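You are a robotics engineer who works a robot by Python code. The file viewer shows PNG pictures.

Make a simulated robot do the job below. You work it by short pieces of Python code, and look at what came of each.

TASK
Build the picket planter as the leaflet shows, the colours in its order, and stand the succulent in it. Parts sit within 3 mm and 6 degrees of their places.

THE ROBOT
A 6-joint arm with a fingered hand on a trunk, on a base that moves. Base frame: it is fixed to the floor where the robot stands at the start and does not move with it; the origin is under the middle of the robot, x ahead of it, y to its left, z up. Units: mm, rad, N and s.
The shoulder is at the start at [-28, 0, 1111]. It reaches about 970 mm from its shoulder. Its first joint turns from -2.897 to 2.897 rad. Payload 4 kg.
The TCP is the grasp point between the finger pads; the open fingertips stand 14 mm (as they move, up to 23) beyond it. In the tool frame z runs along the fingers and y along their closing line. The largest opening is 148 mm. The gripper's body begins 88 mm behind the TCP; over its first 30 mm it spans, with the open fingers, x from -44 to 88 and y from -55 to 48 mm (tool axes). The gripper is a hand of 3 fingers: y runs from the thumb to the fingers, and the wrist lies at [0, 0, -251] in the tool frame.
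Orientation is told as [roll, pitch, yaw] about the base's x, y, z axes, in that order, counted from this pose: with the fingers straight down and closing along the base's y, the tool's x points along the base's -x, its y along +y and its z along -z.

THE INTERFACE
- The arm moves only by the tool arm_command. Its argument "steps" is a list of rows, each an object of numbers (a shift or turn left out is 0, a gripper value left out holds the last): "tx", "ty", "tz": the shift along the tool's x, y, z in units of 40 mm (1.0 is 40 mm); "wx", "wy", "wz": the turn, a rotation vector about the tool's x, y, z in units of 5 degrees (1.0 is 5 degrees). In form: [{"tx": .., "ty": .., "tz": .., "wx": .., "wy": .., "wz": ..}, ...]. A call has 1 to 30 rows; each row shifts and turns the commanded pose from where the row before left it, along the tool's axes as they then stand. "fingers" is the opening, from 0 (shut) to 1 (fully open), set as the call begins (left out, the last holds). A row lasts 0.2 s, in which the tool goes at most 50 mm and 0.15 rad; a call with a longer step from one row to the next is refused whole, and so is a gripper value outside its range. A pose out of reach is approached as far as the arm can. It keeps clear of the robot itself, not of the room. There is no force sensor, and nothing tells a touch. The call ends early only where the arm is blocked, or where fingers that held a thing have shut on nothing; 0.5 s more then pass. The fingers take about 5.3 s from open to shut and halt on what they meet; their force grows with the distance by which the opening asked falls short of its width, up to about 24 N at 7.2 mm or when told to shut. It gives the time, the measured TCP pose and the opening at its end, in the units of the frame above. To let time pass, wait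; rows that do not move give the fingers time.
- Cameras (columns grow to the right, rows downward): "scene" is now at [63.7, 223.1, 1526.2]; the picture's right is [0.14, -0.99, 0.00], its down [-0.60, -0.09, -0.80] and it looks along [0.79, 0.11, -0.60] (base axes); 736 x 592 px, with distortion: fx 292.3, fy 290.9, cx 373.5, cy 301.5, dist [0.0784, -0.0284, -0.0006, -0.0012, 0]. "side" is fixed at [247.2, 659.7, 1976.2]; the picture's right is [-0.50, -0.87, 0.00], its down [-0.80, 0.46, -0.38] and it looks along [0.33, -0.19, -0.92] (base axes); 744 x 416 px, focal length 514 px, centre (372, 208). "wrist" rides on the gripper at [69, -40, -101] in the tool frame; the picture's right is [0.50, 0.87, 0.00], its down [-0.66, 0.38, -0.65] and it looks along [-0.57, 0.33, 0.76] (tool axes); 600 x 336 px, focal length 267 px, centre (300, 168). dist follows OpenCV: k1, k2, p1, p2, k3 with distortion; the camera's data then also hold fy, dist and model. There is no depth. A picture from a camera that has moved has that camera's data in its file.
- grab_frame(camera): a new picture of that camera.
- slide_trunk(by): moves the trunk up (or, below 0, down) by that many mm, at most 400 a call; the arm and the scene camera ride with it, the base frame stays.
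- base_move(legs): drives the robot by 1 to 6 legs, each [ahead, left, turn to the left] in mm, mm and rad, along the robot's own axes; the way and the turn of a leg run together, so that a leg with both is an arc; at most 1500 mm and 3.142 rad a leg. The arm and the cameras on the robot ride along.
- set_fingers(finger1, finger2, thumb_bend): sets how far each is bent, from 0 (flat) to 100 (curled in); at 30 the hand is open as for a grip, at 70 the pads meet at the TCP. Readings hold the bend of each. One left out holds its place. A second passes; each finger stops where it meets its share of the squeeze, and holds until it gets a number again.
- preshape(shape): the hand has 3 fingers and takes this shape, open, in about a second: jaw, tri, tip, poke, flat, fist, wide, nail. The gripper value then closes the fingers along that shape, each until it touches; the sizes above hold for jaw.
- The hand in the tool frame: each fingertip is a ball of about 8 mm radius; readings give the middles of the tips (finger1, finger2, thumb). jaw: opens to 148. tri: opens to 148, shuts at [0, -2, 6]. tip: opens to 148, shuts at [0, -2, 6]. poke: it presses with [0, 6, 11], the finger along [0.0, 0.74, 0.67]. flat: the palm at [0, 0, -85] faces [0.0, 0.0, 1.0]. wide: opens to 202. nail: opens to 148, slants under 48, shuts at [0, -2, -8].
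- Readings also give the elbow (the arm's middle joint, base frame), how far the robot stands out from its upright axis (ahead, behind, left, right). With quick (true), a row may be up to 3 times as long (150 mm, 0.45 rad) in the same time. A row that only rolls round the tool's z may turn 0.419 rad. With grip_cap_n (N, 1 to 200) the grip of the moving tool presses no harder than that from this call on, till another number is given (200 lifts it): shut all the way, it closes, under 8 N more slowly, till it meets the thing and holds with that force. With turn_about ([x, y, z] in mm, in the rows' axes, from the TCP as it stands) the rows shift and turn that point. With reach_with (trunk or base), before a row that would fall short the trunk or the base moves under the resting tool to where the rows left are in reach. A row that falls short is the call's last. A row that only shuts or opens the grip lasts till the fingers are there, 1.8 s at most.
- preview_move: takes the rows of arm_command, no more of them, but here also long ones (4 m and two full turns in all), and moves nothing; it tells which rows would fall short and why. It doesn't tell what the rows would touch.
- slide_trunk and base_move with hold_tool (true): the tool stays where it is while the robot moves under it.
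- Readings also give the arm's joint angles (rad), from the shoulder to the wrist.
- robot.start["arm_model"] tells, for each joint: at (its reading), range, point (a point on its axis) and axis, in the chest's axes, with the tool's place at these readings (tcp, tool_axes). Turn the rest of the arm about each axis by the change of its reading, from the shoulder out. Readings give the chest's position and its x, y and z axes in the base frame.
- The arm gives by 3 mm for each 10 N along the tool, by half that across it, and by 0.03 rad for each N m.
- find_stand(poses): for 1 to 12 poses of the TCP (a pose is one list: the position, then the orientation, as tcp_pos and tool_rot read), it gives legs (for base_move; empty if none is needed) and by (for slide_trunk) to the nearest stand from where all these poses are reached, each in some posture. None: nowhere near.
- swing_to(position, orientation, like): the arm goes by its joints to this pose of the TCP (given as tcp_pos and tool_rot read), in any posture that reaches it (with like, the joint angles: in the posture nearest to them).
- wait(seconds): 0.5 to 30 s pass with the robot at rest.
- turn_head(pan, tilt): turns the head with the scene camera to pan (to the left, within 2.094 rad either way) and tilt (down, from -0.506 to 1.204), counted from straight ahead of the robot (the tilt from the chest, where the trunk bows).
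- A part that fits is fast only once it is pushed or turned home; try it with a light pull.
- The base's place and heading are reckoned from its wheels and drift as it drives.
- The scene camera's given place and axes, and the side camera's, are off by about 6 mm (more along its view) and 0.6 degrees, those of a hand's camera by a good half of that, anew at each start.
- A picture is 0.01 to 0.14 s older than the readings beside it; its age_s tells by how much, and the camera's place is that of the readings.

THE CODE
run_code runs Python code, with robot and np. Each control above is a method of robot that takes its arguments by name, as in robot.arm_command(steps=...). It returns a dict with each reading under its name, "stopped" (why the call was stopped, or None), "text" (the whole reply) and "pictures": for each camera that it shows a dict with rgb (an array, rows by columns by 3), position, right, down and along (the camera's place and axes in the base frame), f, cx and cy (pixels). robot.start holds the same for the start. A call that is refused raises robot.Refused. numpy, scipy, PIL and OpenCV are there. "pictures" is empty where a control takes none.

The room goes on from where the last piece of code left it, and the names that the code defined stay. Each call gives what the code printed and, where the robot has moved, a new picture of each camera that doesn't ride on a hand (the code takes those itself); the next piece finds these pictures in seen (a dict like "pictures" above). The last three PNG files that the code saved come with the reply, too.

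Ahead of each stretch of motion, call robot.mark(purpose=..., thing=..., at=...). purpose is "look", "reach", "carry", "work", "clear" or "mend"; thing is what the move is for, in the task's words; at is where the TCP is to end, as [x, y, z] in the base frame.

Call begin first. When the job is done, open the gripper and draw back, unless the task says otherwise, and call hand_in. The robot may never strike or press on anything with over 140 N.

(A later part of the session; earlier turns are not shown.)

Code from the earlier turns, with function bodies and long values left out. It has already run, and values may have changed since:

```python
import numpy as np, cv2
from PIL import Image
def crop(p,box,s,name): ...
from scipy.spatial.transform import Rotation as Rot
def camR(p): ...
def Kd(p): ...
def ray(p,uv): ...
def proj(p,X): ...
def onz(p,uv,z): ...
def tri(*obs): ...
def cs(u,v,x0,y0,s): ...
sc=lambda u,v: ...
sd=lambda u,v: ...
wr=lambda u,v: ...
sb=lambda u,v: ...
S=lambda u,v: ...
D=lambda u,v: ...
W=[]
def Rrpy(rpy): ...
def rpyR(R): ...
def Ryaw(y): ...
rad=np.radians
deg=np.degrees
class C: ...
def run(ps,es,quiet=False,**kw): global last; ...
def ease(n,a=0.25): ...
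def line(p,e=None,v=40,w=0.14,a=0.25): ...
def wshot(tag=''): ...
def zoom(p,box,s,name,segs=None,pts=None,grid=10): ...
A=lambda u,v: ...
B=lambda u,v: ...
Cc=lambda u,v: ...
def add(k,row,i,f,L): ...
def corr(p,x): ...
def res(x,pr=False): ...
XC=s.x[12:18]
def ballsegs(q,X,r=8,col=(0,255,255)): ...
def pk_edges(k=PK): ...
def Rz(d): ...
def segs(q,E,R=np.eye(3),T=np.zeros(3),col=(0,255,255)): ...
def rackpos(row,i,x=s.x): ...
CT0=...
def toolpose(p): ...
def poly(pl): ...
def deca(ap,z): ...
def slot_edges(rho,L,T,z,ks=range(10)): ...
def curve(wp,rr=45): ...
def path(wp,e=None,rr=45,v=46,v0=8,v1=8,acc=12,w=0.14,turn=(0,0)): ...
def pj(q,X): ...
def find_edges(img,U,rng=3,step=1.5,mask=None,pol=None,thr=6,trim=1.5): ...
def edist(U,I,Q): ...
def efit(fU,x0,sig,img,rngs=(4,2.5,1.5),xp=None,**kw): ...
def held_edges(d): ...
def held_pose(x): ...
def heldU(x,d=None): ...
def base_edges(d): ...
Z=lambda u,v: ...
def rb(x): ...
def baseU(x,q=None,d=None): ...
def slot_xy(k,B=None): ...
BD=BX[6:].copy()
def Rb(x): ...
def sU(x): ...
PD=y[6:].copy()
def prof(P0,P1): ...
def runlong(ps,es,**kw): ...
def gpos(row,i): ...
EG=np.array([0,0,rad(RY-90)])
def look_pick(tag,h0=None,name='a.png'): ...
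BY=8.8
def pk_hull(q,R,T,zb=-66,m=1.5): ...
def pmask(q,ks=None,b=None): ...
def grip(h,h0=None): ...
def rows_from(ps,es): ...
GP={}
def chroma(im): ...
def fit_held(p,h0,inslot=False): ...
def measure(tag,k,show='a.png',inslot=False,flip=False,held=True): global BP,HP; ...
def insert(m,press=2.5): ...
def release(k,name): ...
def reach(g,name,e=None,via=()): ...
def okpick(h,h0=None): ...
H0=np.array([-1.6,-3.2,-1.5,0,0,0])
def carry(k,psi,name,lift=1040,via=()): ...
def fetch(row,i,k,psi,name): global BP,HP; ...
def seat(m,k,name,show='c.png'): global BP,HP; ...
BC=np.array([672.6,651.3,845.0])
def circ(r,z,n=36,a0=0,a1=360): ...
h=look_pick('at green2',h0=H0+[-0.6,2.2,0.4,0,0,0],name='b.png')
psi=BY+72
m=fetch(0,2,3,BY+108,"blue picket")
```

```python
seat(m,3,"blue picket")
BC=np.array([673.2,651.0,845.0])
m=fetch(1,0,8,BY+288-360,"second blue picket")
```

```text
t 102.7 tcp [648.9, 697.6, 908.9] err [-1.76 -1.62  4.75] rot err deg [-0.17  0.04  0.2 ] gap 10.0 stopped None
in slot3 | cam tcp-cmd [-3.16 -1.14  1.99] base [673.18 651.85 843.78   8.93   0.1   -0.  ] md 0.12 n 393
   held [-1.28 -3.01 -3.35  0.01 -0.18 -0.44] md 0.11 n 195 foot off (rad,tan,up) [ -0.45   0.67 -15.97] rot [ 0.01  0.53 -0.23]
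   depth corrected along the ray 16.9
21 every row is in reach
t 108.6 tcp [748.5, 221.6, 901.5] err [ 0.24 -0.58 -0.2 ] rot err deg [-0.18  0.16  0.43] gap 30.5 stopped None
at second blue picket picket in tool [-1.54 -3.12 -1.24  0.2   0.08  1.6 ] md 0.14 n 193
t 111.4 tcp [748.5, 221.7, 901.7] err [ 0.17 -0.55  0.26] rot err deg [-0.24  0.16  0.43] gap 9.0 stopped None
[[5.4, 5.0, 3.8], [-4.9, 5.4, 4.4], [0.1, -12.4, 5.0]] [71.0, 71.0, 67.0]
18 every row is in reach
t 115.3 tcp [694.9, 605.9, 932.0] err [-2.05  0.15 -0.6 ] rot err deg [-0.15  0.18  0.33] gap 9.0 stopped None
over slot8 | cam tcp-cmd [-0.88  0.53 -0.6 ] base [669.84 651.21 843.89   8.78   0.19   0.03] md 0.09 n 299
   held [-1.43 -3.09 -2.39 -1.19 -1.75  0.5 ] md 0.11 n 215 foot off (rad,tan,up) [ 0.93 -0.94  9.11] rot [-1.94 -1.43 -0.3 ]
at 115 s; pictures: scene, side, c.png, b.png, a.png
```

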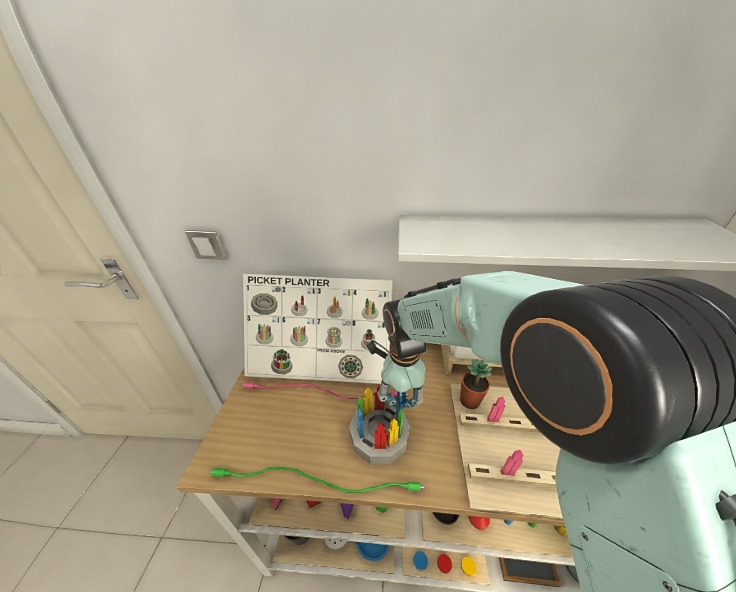

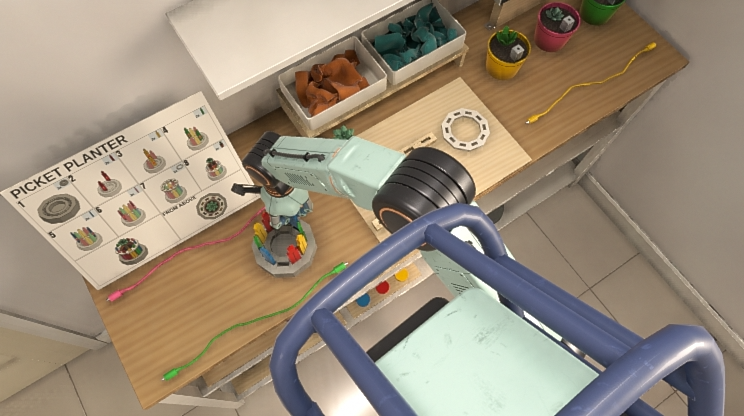

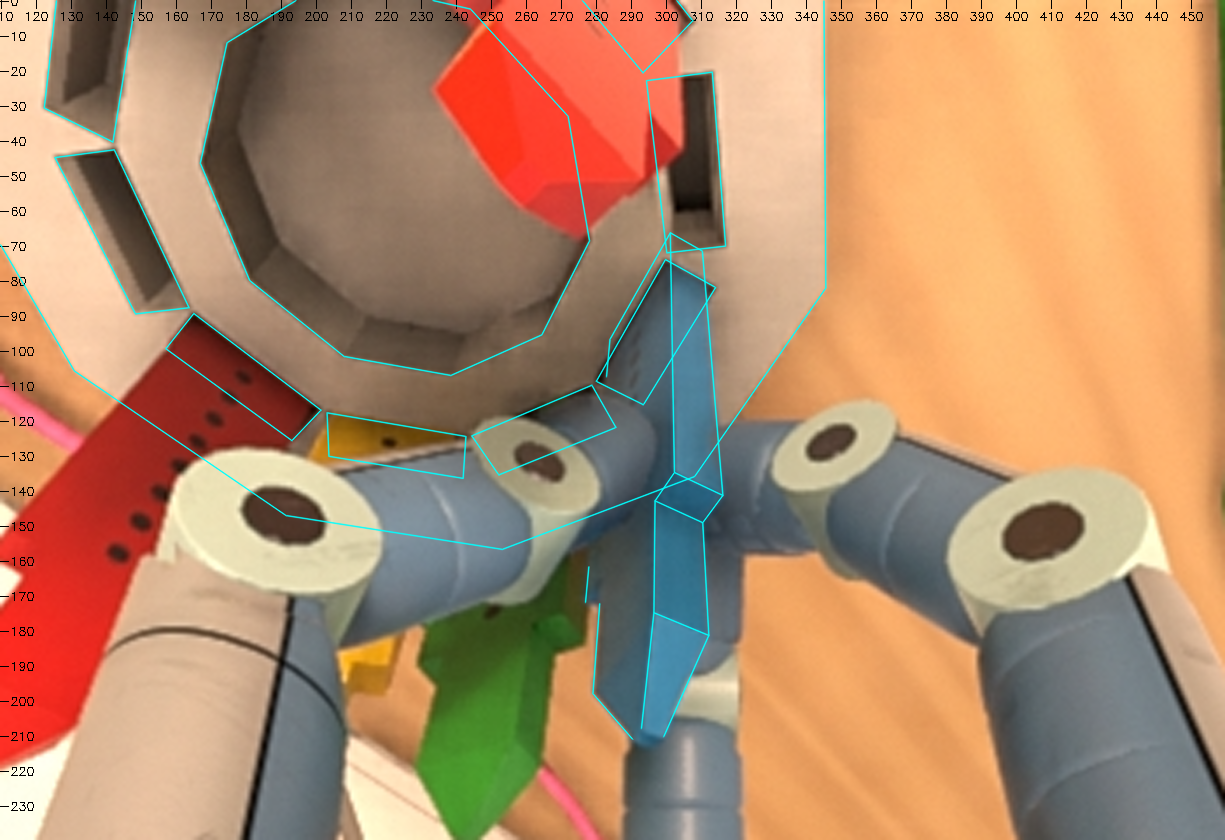

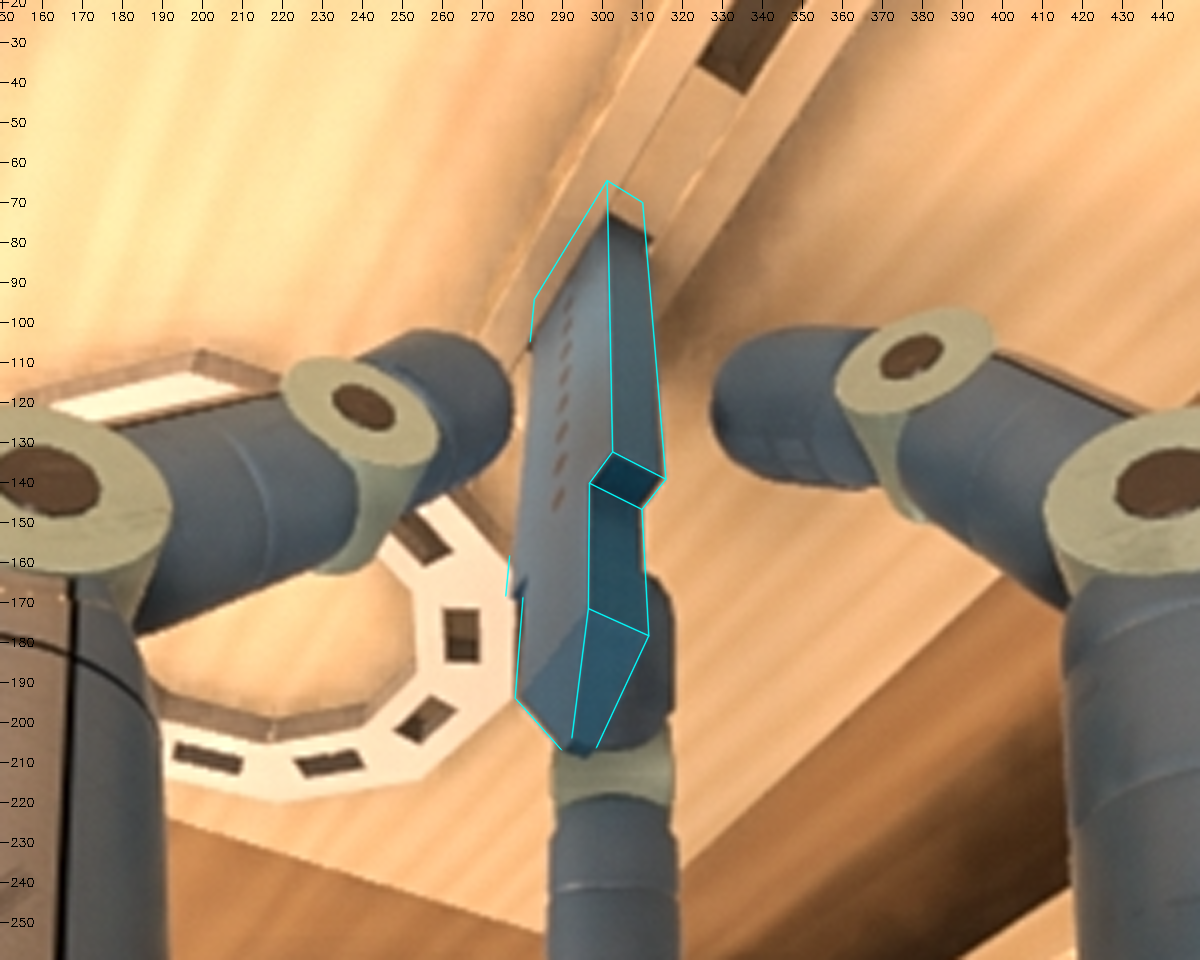

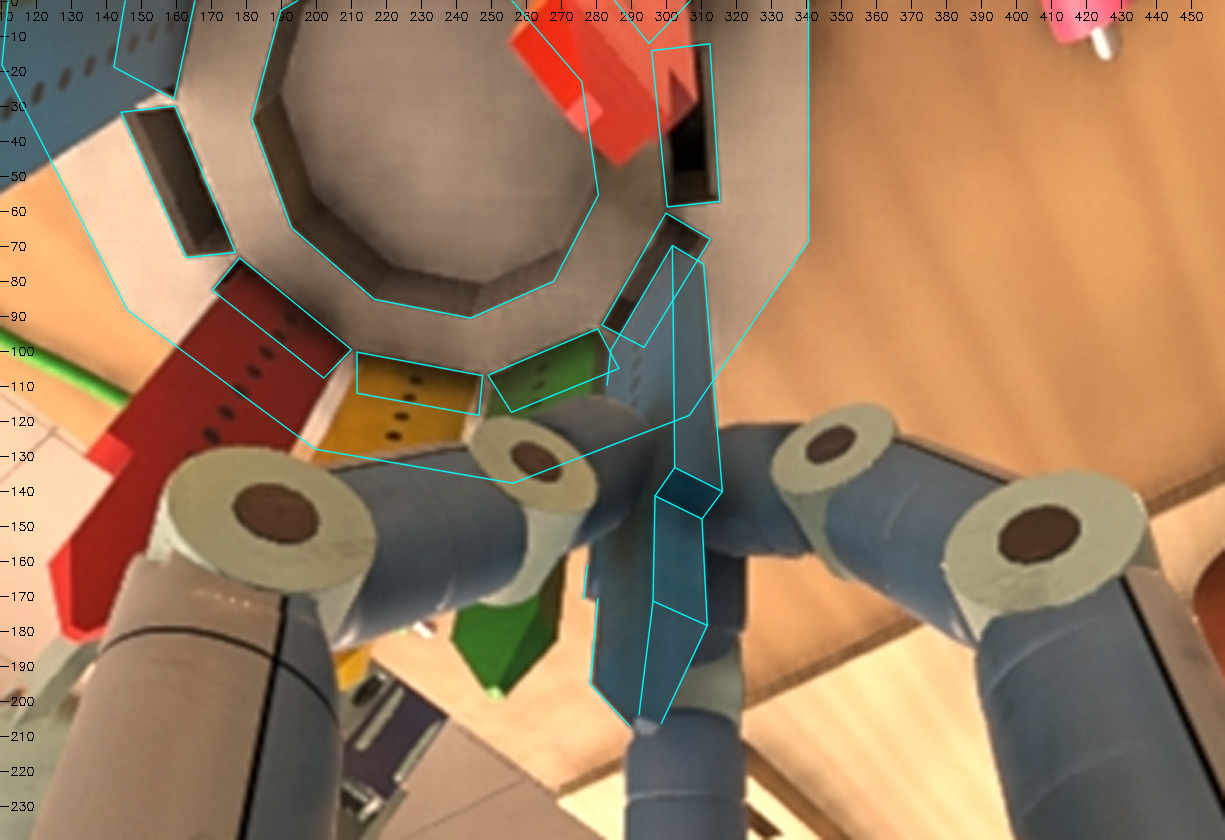

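```python
seat(m,8,"second blue picket")
def slot_in_cmd(p,k):
    R,T=toolpose(p);b=p['base'];st=R.T@(b[:3]+Rb(b)@Rz(36*k)@[BD[0],0,0]-T)
    return p['cmd'][0]+Rrpy(p['cmd'][1])@st
def fit_slots(W_):
    A=[];y=[];zs=[]
    for p in W_:
        if 'base' in p and p['tag'][-1].isdigit() and p['tag'][-1]!='5':
            k=int(p['tag'][-1]);s_=slot_in_cmd(p,k);A.append(np.c_[np.eye(2),Rz(BY+36*k)[:2,:2]]);y.append(s_[:2]);zs.append(s_[2])
    A=np.vstack(A);y=np.hstack(y);x=np.linalg.lstsq(A,y,rcond=None)[0];print(x,(y-A@x).reshape(-1,2).T,np.array(zs));return x
SF=fit_slots(W[17:])
reach(gpos(0,3)+[0.5,0.1,-0.9],"pink picket")
h=look_pick('at pink',name='b.png');okpick(h);GP[0,3]=grip(h)
k=4;psi=BY+144;e=np.array([0,0,rad(psi-90.3)]);s_=np.r_[SF[:2],844.7]+Rz(psi)@[SF[2],SF[3],0]
tgt=s_+[0,0,92]-Rrpy(e)@[-2.3,-1.7,78.6]
ps,es=path([C.p*[1,1,0]+[0,0,1060],tgt*[1,1,0]+[0,0,1065],tgt],e,rr=42,v0=4,v1=4,turn=(85,25))
pv=robot.preview_move(steps=rows_from(ps[1::2].tolist()+[ps[-1]],es[1::2].tolist()+[es[-1]]))['text'];print(len(ps),pv);assert pv.startswith('every')
robot.mark(purpose="carry",thing="pink picket",at=(tgt-[0,0,109]).round().tolist())
runlong(ps,es)
HP=np.array([-1.5,-2.7,-3.3,-.8,-.5,0]);BP=np.r_[673,652.5,844.5,8.8,0,0]
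m=measure('high slot4 ',4);crop(m['p'],(0,0,600,336),2,'c.png')
```

```text
t 116.9 tcp [694.8, 604.9, 907.7] err [-1.78  0.48  2.77] rot err deg [ 0.04 -0.05  0.23] gap 9.3 stopped None
in slot8 | cam tcp-cmd [-0.37  1.39  4.05] base [670.77 652.2  846.12   8.82  -0.03  -0.06] md 0.13 n 306
   held [-1.38 -3.08 -2.43 -0.71 -1.24  0.36] md 0.09 n 170 foot off (rad,tan,up) [ -0.71   0.69 -16.34] rot [0.25 0.69 0.16]
   depth corrected along the ray 16.8
[673.09 651.43  49.58  -2.34] [[-1.1  -0.83  0.29  0.04  0.14 -0.62  0.13  0.45  0.54  1.08 -0.11  0.  ]
 [ 0.14 -0.24 -1.1  -0.31 -0.68 -0.04  0.44 -0.06  0.33  0.71  0.42  0.39]] [844.32 841.83 845.07 842.62 844.2  841.37 844.72 842.53 844.29 841.87 844.32 842.13]
15 every row is in reach
t 121.3 tcp [619.1, 369.0, 902.9] err [-0.93 -1.01  1.4 ] rot err deg [-0.02  0.29  0.14] gap 30.8 stopped None
at pink picket in tool [-0.71 -2.89 -1.12 -0.29 -0.35 -0.19] md 0.14 n 192
t 123.0 tcp [620.1, 369.9, 902.7] err [-0.19 -1.02  1.58] rot err deg [-0.01  0.17  0.14] gap 11.3 stopped None
[[6.1, 5.3, 2.7], [-5.1, 4.7, 2.4], [-0.2, -12.7, 4.9]] [71.0, 71.0, 67.0]
25 every row is in reach
fingertips at the last pose, as now bent (base frame): [[619.0, 671.0, 1013.0], [624.0, 681.0, 1013.0], [636.0, 669.0, 1011.0]]
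t 128.4 tcp [626.1, 674.2, 1014.7] err [-1.39 -0.72 -0.6 ] rot err deg [0.1  0.08 0.01] gap 11.2 stopped None
high slot4  | cam tcp-cmd [-1.05  0.17  0.26] base [673.93 654.2  842.52   8.67  -0.02  -0.13] md 0.07 n 140
   held [ 0.22 -3.57 -4.25 -1.51 -1.43 -1.94] md 0.18 n 245 foot off (rad,tan,up) [ 0.8   1.36 95.83] rot [-1.42 -1.82  1.76]
at 128 s; pictures: scene, side, b.png, a.png, c.png
```

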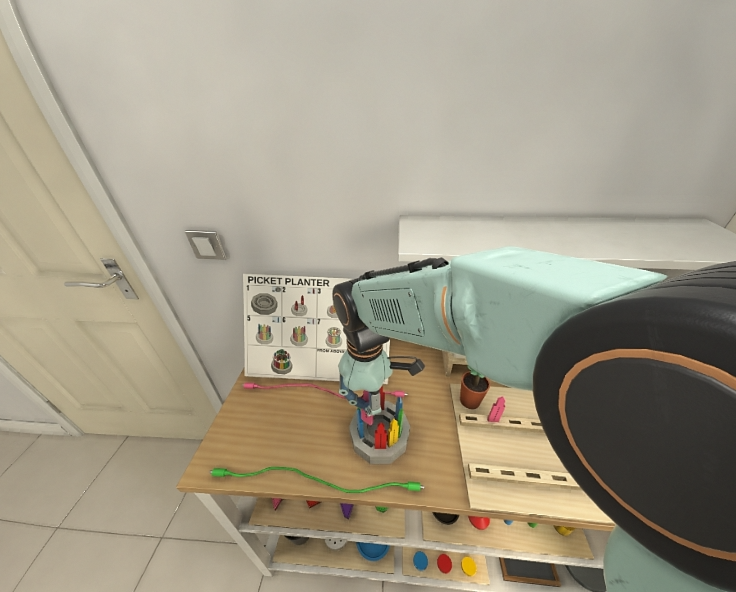

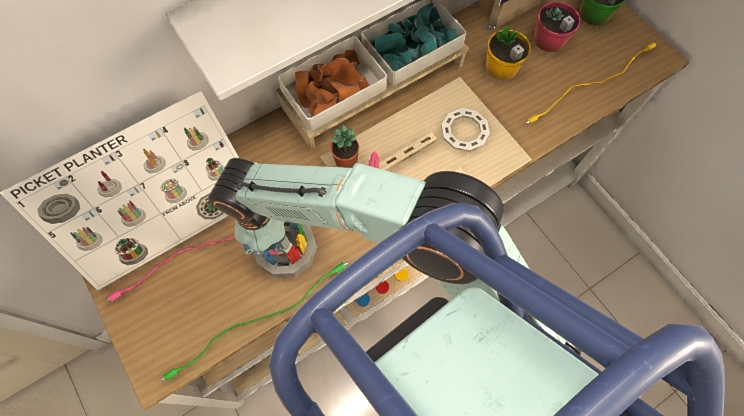

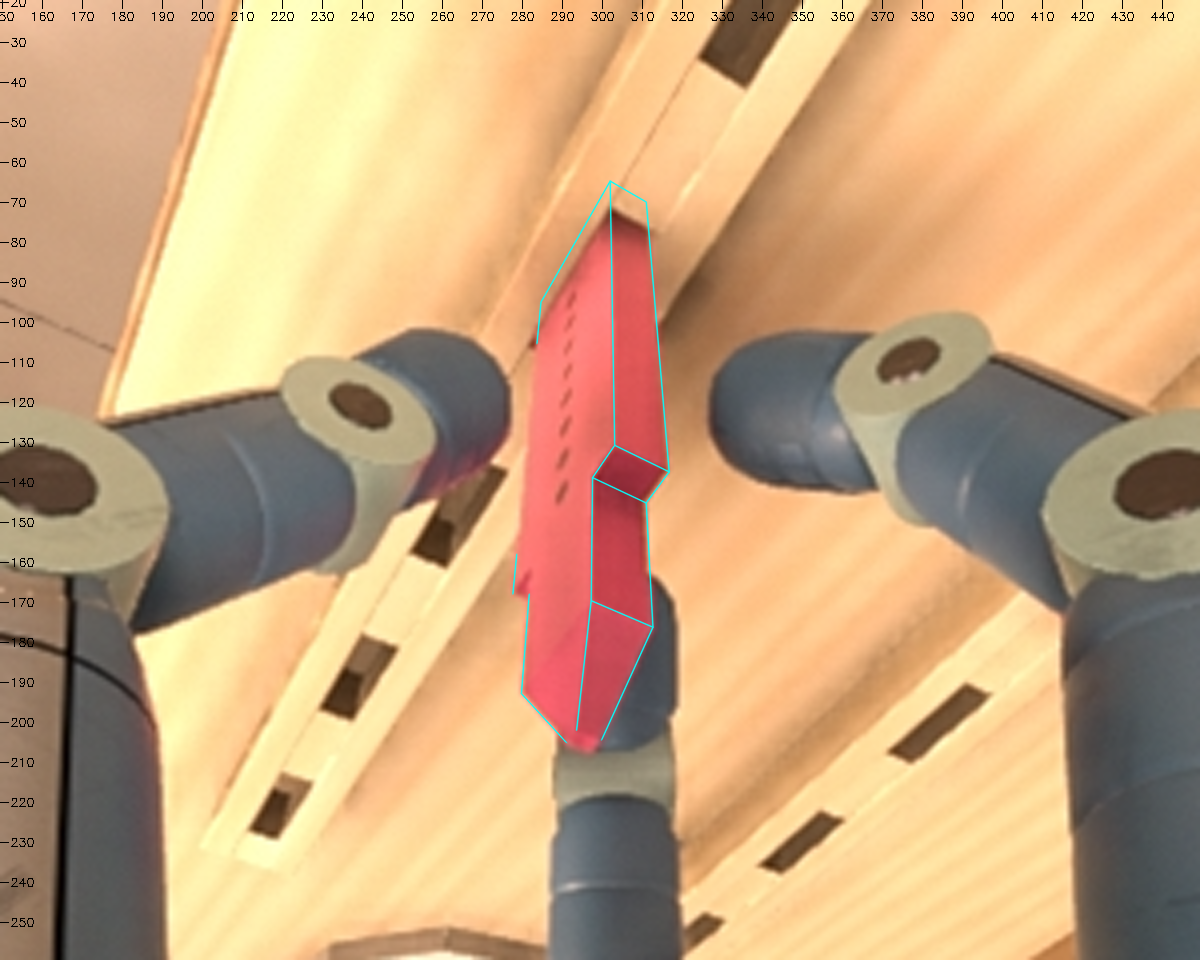

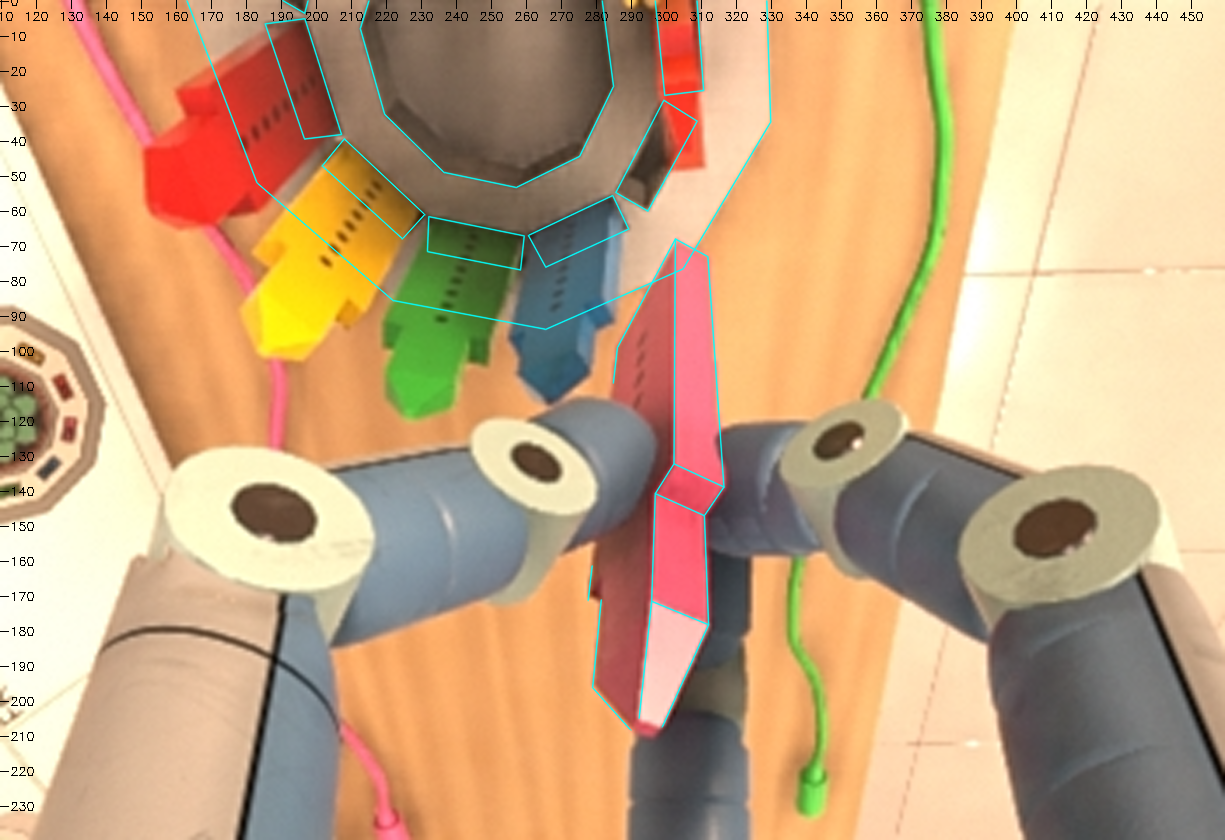

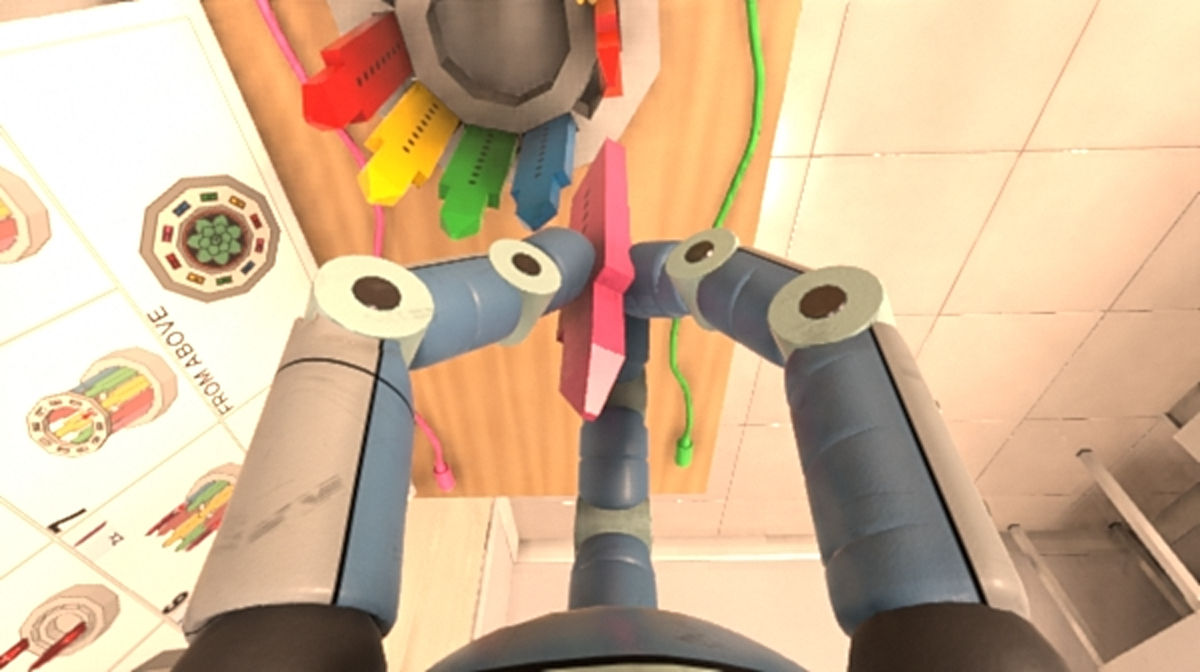

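```python
def reheld(m,h,k):
    Rh,Th=held_pose(h);b=m['b'];R,T=m['R'],m['T'];Rs=Rb(b)@Rz(36*k);bot=R@(Rh@[0,0,PD[5]]+Th)+T
    m.update(h=h,Rs=Rs,off=Rs.T@(bot-b[:3])-[BD[0],0,0],ro=deg(Rot.from_matrix(Rs.T@R@Rh).as_rotvec()));print('held',h,'off',m['off'],'rot',m['ro'])
h,sg,md,Q=efit(lambda x:heldU(x,PD),m['h'],[.15,1,3,3,3,5],m['p']['rgb'],rngs=(2,1.5),xp=[-1.4,-2.7,-3,0,0,0]);print(md)
reheld(m,h,4)
def lower(m,to=9):
    Rc=Rrpy(C.e);A=Rc@m['R'].T@m['Rs'];Rh,Th=held_pose(m['h']);ft=Rh@[0,0,PD[5]]+Th
    R2=Rot.from_rotvec(A@rad(-m['ro']*[.7,.8,1])).as_matrix()@Rc
    e=rpyR(R2);e[2]+=np.round((C.e[2]-e[2])/(2*np.pi))*2*np.pi
    t0=C.p+Rc@ft-R2@ft-A@(m['off']*[1,1,0]);D=(m['off'][2]-to)*0.975
    return t0,e,D
t0,e,D=lower(m)
Rh,Th=held_pose(h);t1=s_+[0,0,9]-Rrpy(e)@(Rh@[0,0,PD[5]]+Th)
print(t0-[0,0,D],t1,deg(e))
```

```text
0.2137915287629723
held [-1.12 -2.88 -2.2  -1.33 -0.9  -1.52] off [ 1.21  0.76 93.76] rot [-0.88 -1.64  1.33]
[627.67 676.69 932.64] [626.85 676.16 933.06] [-1.32  0.59 61.16]
at 128 s; pictures: none, as the robot has not moved
```

```python
t=(t0-[0,0,D]+t1)/2
zs=[1009,995,975,956,942,935,t[2]]
run([np.r_[t[:2],z] for z in zs],[e]*7)
HH=h.copy();BP=m['b'].copy();BP[2]=844.3
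m=measure('over slot4',4,held=False);reheld(m,HH,4)
zoom(m['p'],(170,0,400,230),5,'a.png',[tuple(u) for u in np.r_[heldU(HH,PD),baseU(m['b'],corr(m['p'],XC),BD)]]);
crop(m['p'],(0,0,600,336),2,'c.png')
```

```text
t 130.1 tcp [625.4, 674.9, 934.3] err [-1.86 -1.53  1.45] rot err deg [-0.02 -0.19  0.21] gap 11.2 stopped None
over slot4 | cam tcp-cmd [-1.62  0.03  0.25] base [672.8  654.39 843.57   8.79   0.07   0.12] md 0.11 n 230
held [-1.12 -2.88 -2.2  -1.33 -0.9  -1.52] off [-0.66  0.44 10.06] rot [-0.28  0.29  0.14]
at 130 s; pictures: scene, side, a.png, c.png
```

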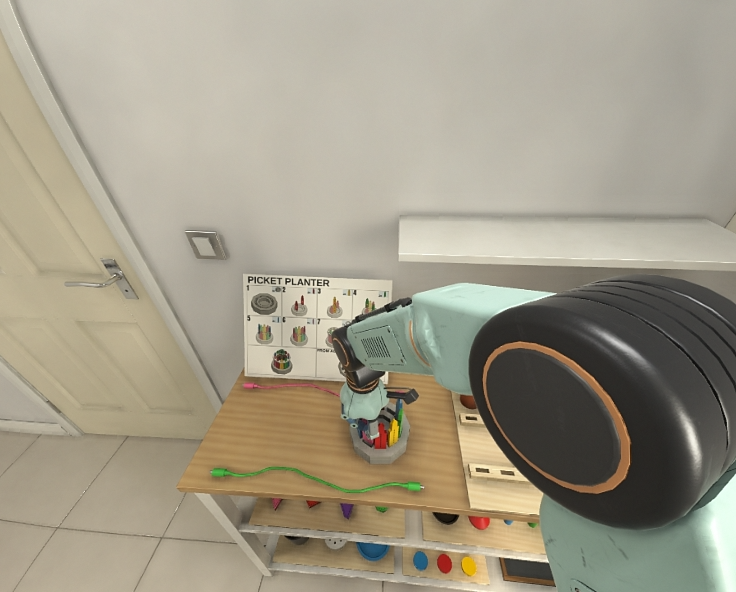

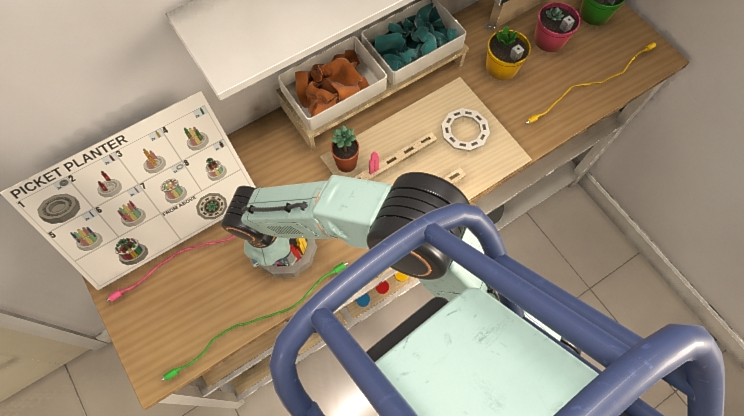

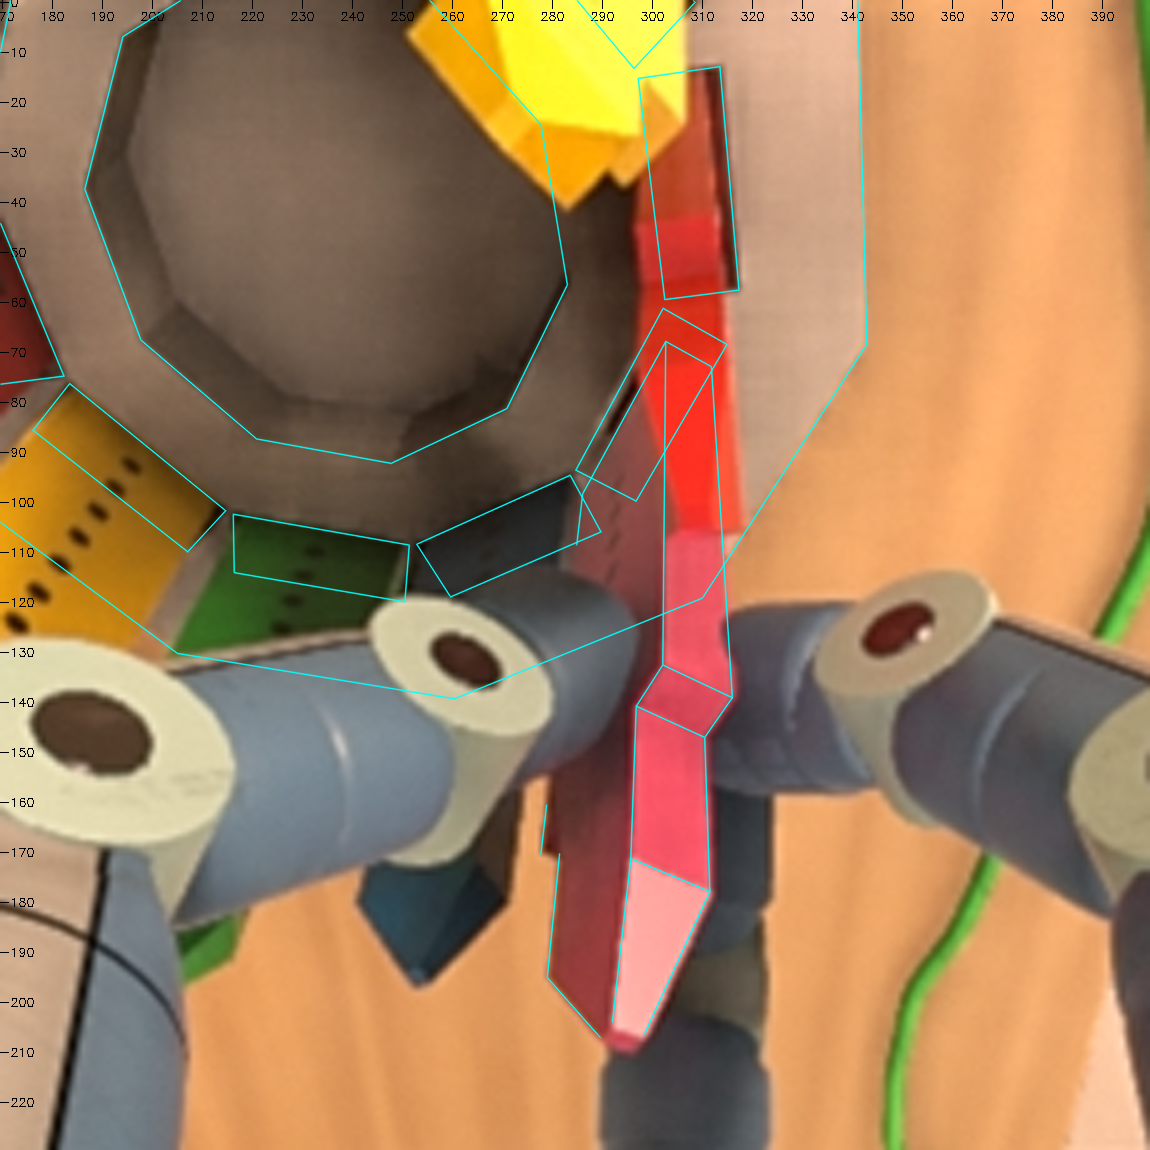

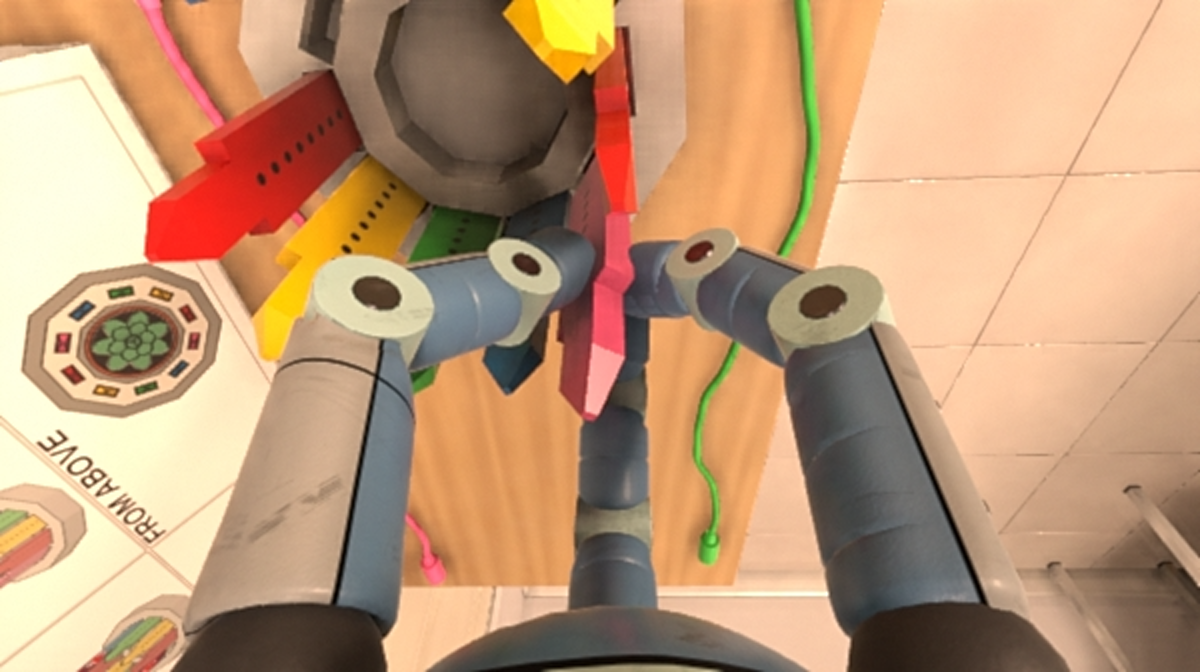

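```python
m['off'][0]+=0.2
insert(m);BP=m['b'].copy()
m=measure('in slot4',4,held=False);reheld(m,HH,4)
zoom(m['p'],(170,0,400,230),4,'a.png',[tuple(u) for u in np.r_[heldU(HH,PD),baseU(m['b'],corr(m['p'],XC),BD)]]);
PC=np.array([793.5,423,0])
q=corr(W[1],XC)
for z in(950,955,960):
    for uv in[(469.5,27),(486,67),(539,61)]:
        d=onz(q,uv,z)-PC;print(z,uv,'r %.1f az %.0f'%(np.hypot(*d[:2]),deg(np.arctan2(d[1],d[0]))))
# finger 1 joint centres (open 0.2 / shut), on its side plane
ct=corr(CT0,XC);f1=np.array([.866,.5,0]);n1=np.array([.5,-.866,0])
for uv in[(377,109),(442,141),(477,135),(349,127),(408,152)]:
    d=ray(ct,uv);X=ct['position']+d*(9.3-n1@ct['position'])/(n1@d);print(uv,'r %.1f z %.1f'%(X@f1,X[2]))
def topview(q,c,z,half=45,s=8):
    g=np.arange(-half,half,1/s);X=np.stack(np.broadcast_arrays(c[0]-g[:,None],c[1]-g[None,:],z),-1);u=pj(q,X).astype(np.float32)
    im=cv2.remap(np.ascontiguousarray(q['rgb']),u[...,0],u[...,1],cv2.INTER_CUBIC)
    for r_ in(20,28): cv2.circle(im,(half*s,half*s),r_*s,(0,255,255),1)
    return im
Image.fromarray(np.hstack([topview(corr(W[0],XC),PC,955),topview(q,PC,955)])).save('b.png')
```

```text
t 131.7 tcp [626.4, 675.2, 907.5] err [-1.14 -1.89  3.23] rot err deg [ 0.02 -0.07  0.4 ] gap 11.2 stopped None
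in slot4 | cam tcp-cmd [-1.91 -0.51  4.18] base [672.35 653.77 845.67   8.83   0.15   0.14] md 0.13 n 265
held [-1.12 -2.88 -2.2  -1.33 -0.9  -1.52] off [ -0.23  -0.08 -16.77] rot [ 0.03 -0.05  0.14]
950 (469.5, 27) r 25.0 az -120
950 (486, 67) r 31.2 az -67
950 (539, 61) r 34.6 az -20
955 (469.5, 27) r 27.2 az -125
955 (486, 67) r 30.2 az -74
955 (539, 61) r 30.6 az -25
960 (469.5, 27) r 29.5 az -130
960 (486, 67) r 29.7 az -82
960 (539, 61) r 26.9 az -31
(377, 109) r 39.1 z -7.0
(442, 141) r 51.9 z -37.6
(477, 135) r 60.0 z -40.5
(349, 127) r 26.7 z -10.3
(408, 152) r 42.3 z -36.6
at 132 s; pictures: scene, side, a.png, b.png
```

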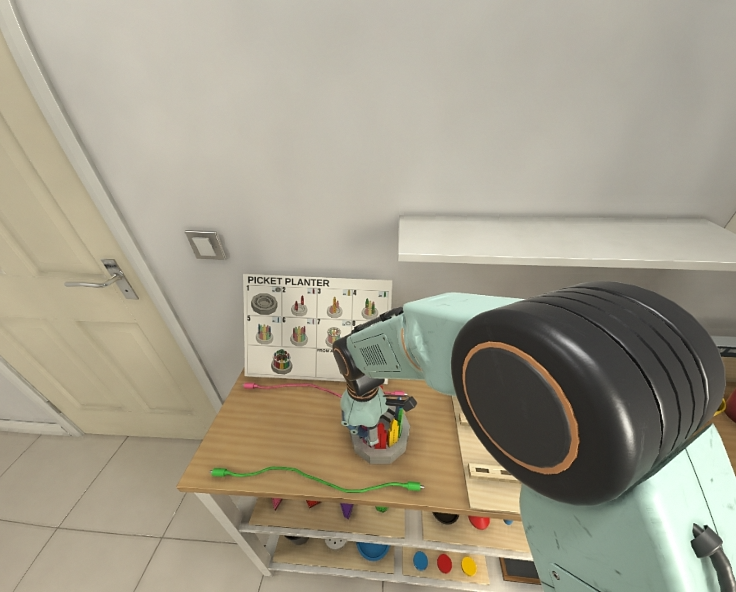

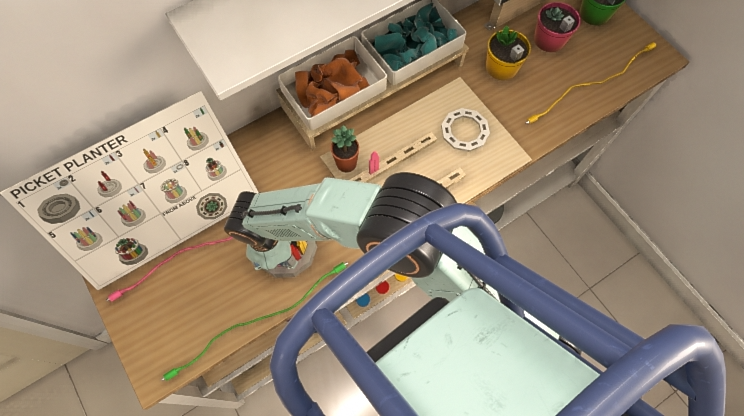

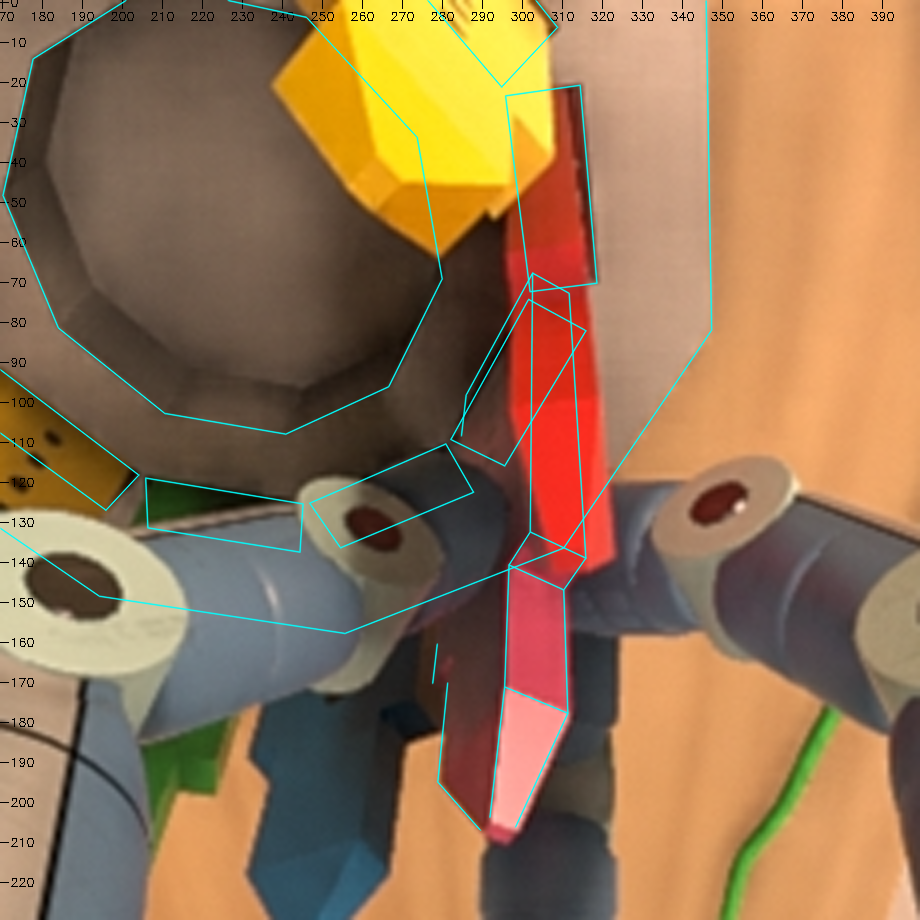

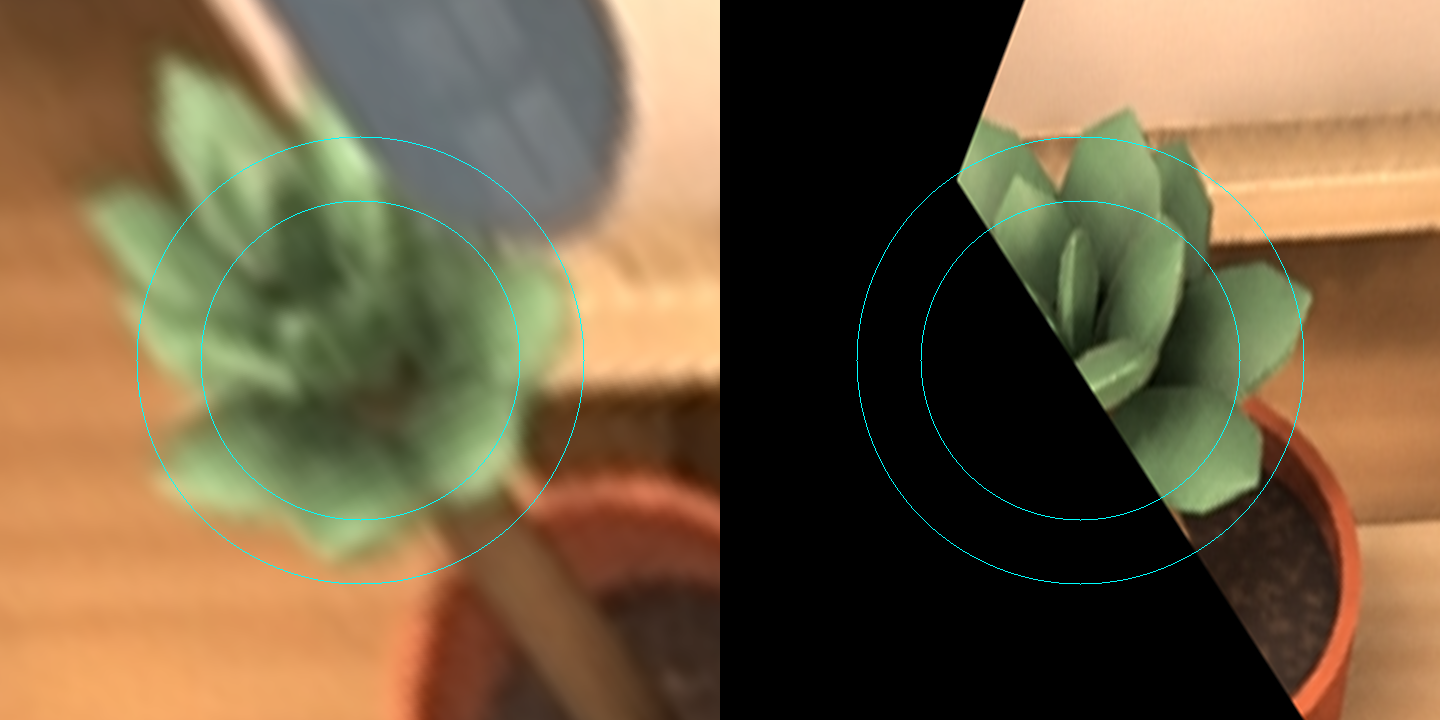

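```python
def finger_pts(prof):
    out=[]
    for az in(30,150,270):
        u=np.array([np.cos(rad(az)),np.sin(rad(az)),0])
        for a,b in zip(prof[:-1],prof[1:]):
            for t in np.linspace(0,1,12): rz=np.array(a)*(1-t)+np.array(b)*t;out.append(u*rz[0]+[0,0,rz[1]])
    return np.array(out)
FO=finger_pts([(23,6),(39,-6),(52,-37.6),(38,-85)]);FS=finger_pts([(8,4),(27,-9),(42.3,-36.6),(38,-85)])
LV=np.array([PC+Rz(-27-360/7*i)@[r_,s*w_,z_] for i in range(7) for r_,w_,z_ in((29.5,0,958),(26,4,956),(21,7,953),(12,6,949)) for s in(-1,0,1)])
def clear(p,e,F): 
    X=F@Rrpy(e).T+p;return np.linalg.norm(X[:,None]-LV[None],axis=-1).min()-9.5
g0=gpos(1,3)+[0.4,0.6,-0.9];pin=np.array([0,-3,4.])
for th in(0,10,14):
    for sgn in(1,-1):
        e=np.array([sgn*rad(th),0,EG[2]])
        if Rrpy(e)[0,2]>=0: break
    g=g0+Rrpy(EG)@pin-Rrpy(e)@pin;ax=Rrpy(e)[:,2]
    print(th,deg(e),ax,g,[round(clear(g-ax*d,e,FO),1) for d in(0,15,30,45,60,80)],[round(clear(g+[0,0,d],e,FS),1) for d in(0,8,17)])
assert -18<m['off'][2]<-15
release(4,"pink picket")
ps,es=path([C.p*[1,1,0]+[0,0,1005],g-ax*106,g],e,rr=40,v1=4,turn=(62,70))
pv=robot.preview_move(steps=rows_from(ps[1::2].tolist()+[ps[-1]],es[1::2].tolist()+[es[-1]]))['text'];print(len(ps),pv);assert pv.startswith('every')
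print(min(clear(a,b,FO) for a,b in zip(ps,es)))
robot.mark(purpose="reach",thing="second pink picket",at=g.round().tolist())
runlong(ps,es)
Rrel=Rrpy(e).T@Rrpy(EG);HT=np.r_[pin+Rrel@(H0[:3]-pin),deg(Rot.from_matrix(Rrel).as_rotvec())];print(HT)
h=look_pick('at pink2',h0=HT,name='b.png');crop(W[-1],(0,0,600,336),2.5,'a.png')
```

```text
0 [  0.    0.  -86.6] [ 0.  0. -1.] [739.42 377.61 901.5 ] [np.float64(-3.8), np.float64(-7.5), np.float64(-4.8), np.float64(0.7), np.float64(6.8), np.float64(21.0)] [np.float64(1.7), np.float64(1.1), np.float64(0.5)]
10 [ 10.    0.  -86.6] [ 0.17  0.01 -0.98] [738.68 377.56 901.96] [np.float64(3.9), np.float64(2.1), np.float64(5.8), np.float64(10.3), np.float64(16.5), np.float64(31.2)] [np.float64(9.5), np.float64(7.6), np.float64(6.2)]
14 [ 14.    0.  -86.6] [ 0.24  0.01 -0.97] [738.37 377.55 902.11] [np.float64(6.9), np.float64(6.3), np.float64(9.9), np.float64(14.5), np.float64(20.9), np.float64(35.4)] [np.float64(12.6), np.float64(10.3), np.float64(9.0)]
25 every row is in reach
fingertips at the last pose, as now bent (base frame): [[749.0, 397.0, 900.0], [752.0, 360.0, 900.0], [717.0, 376.0, 892.0]]
5.582813083274472
t 138.5 tcp [738.6, 378.2, 903.2] err [0.23 0.65 1.09] rot err deg [0.1  0.2  0.48] gap 28.9 stopped None
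[-1.6  -1.86 -1.39 14.   -0.   -0.  ]
at pink2 picket in tool [-1.82 -1.22 -0.6  14.59  0.08  1.57] md 0.11 n 206
at 138 s; pictures: scene, side, b.png, a.png
```

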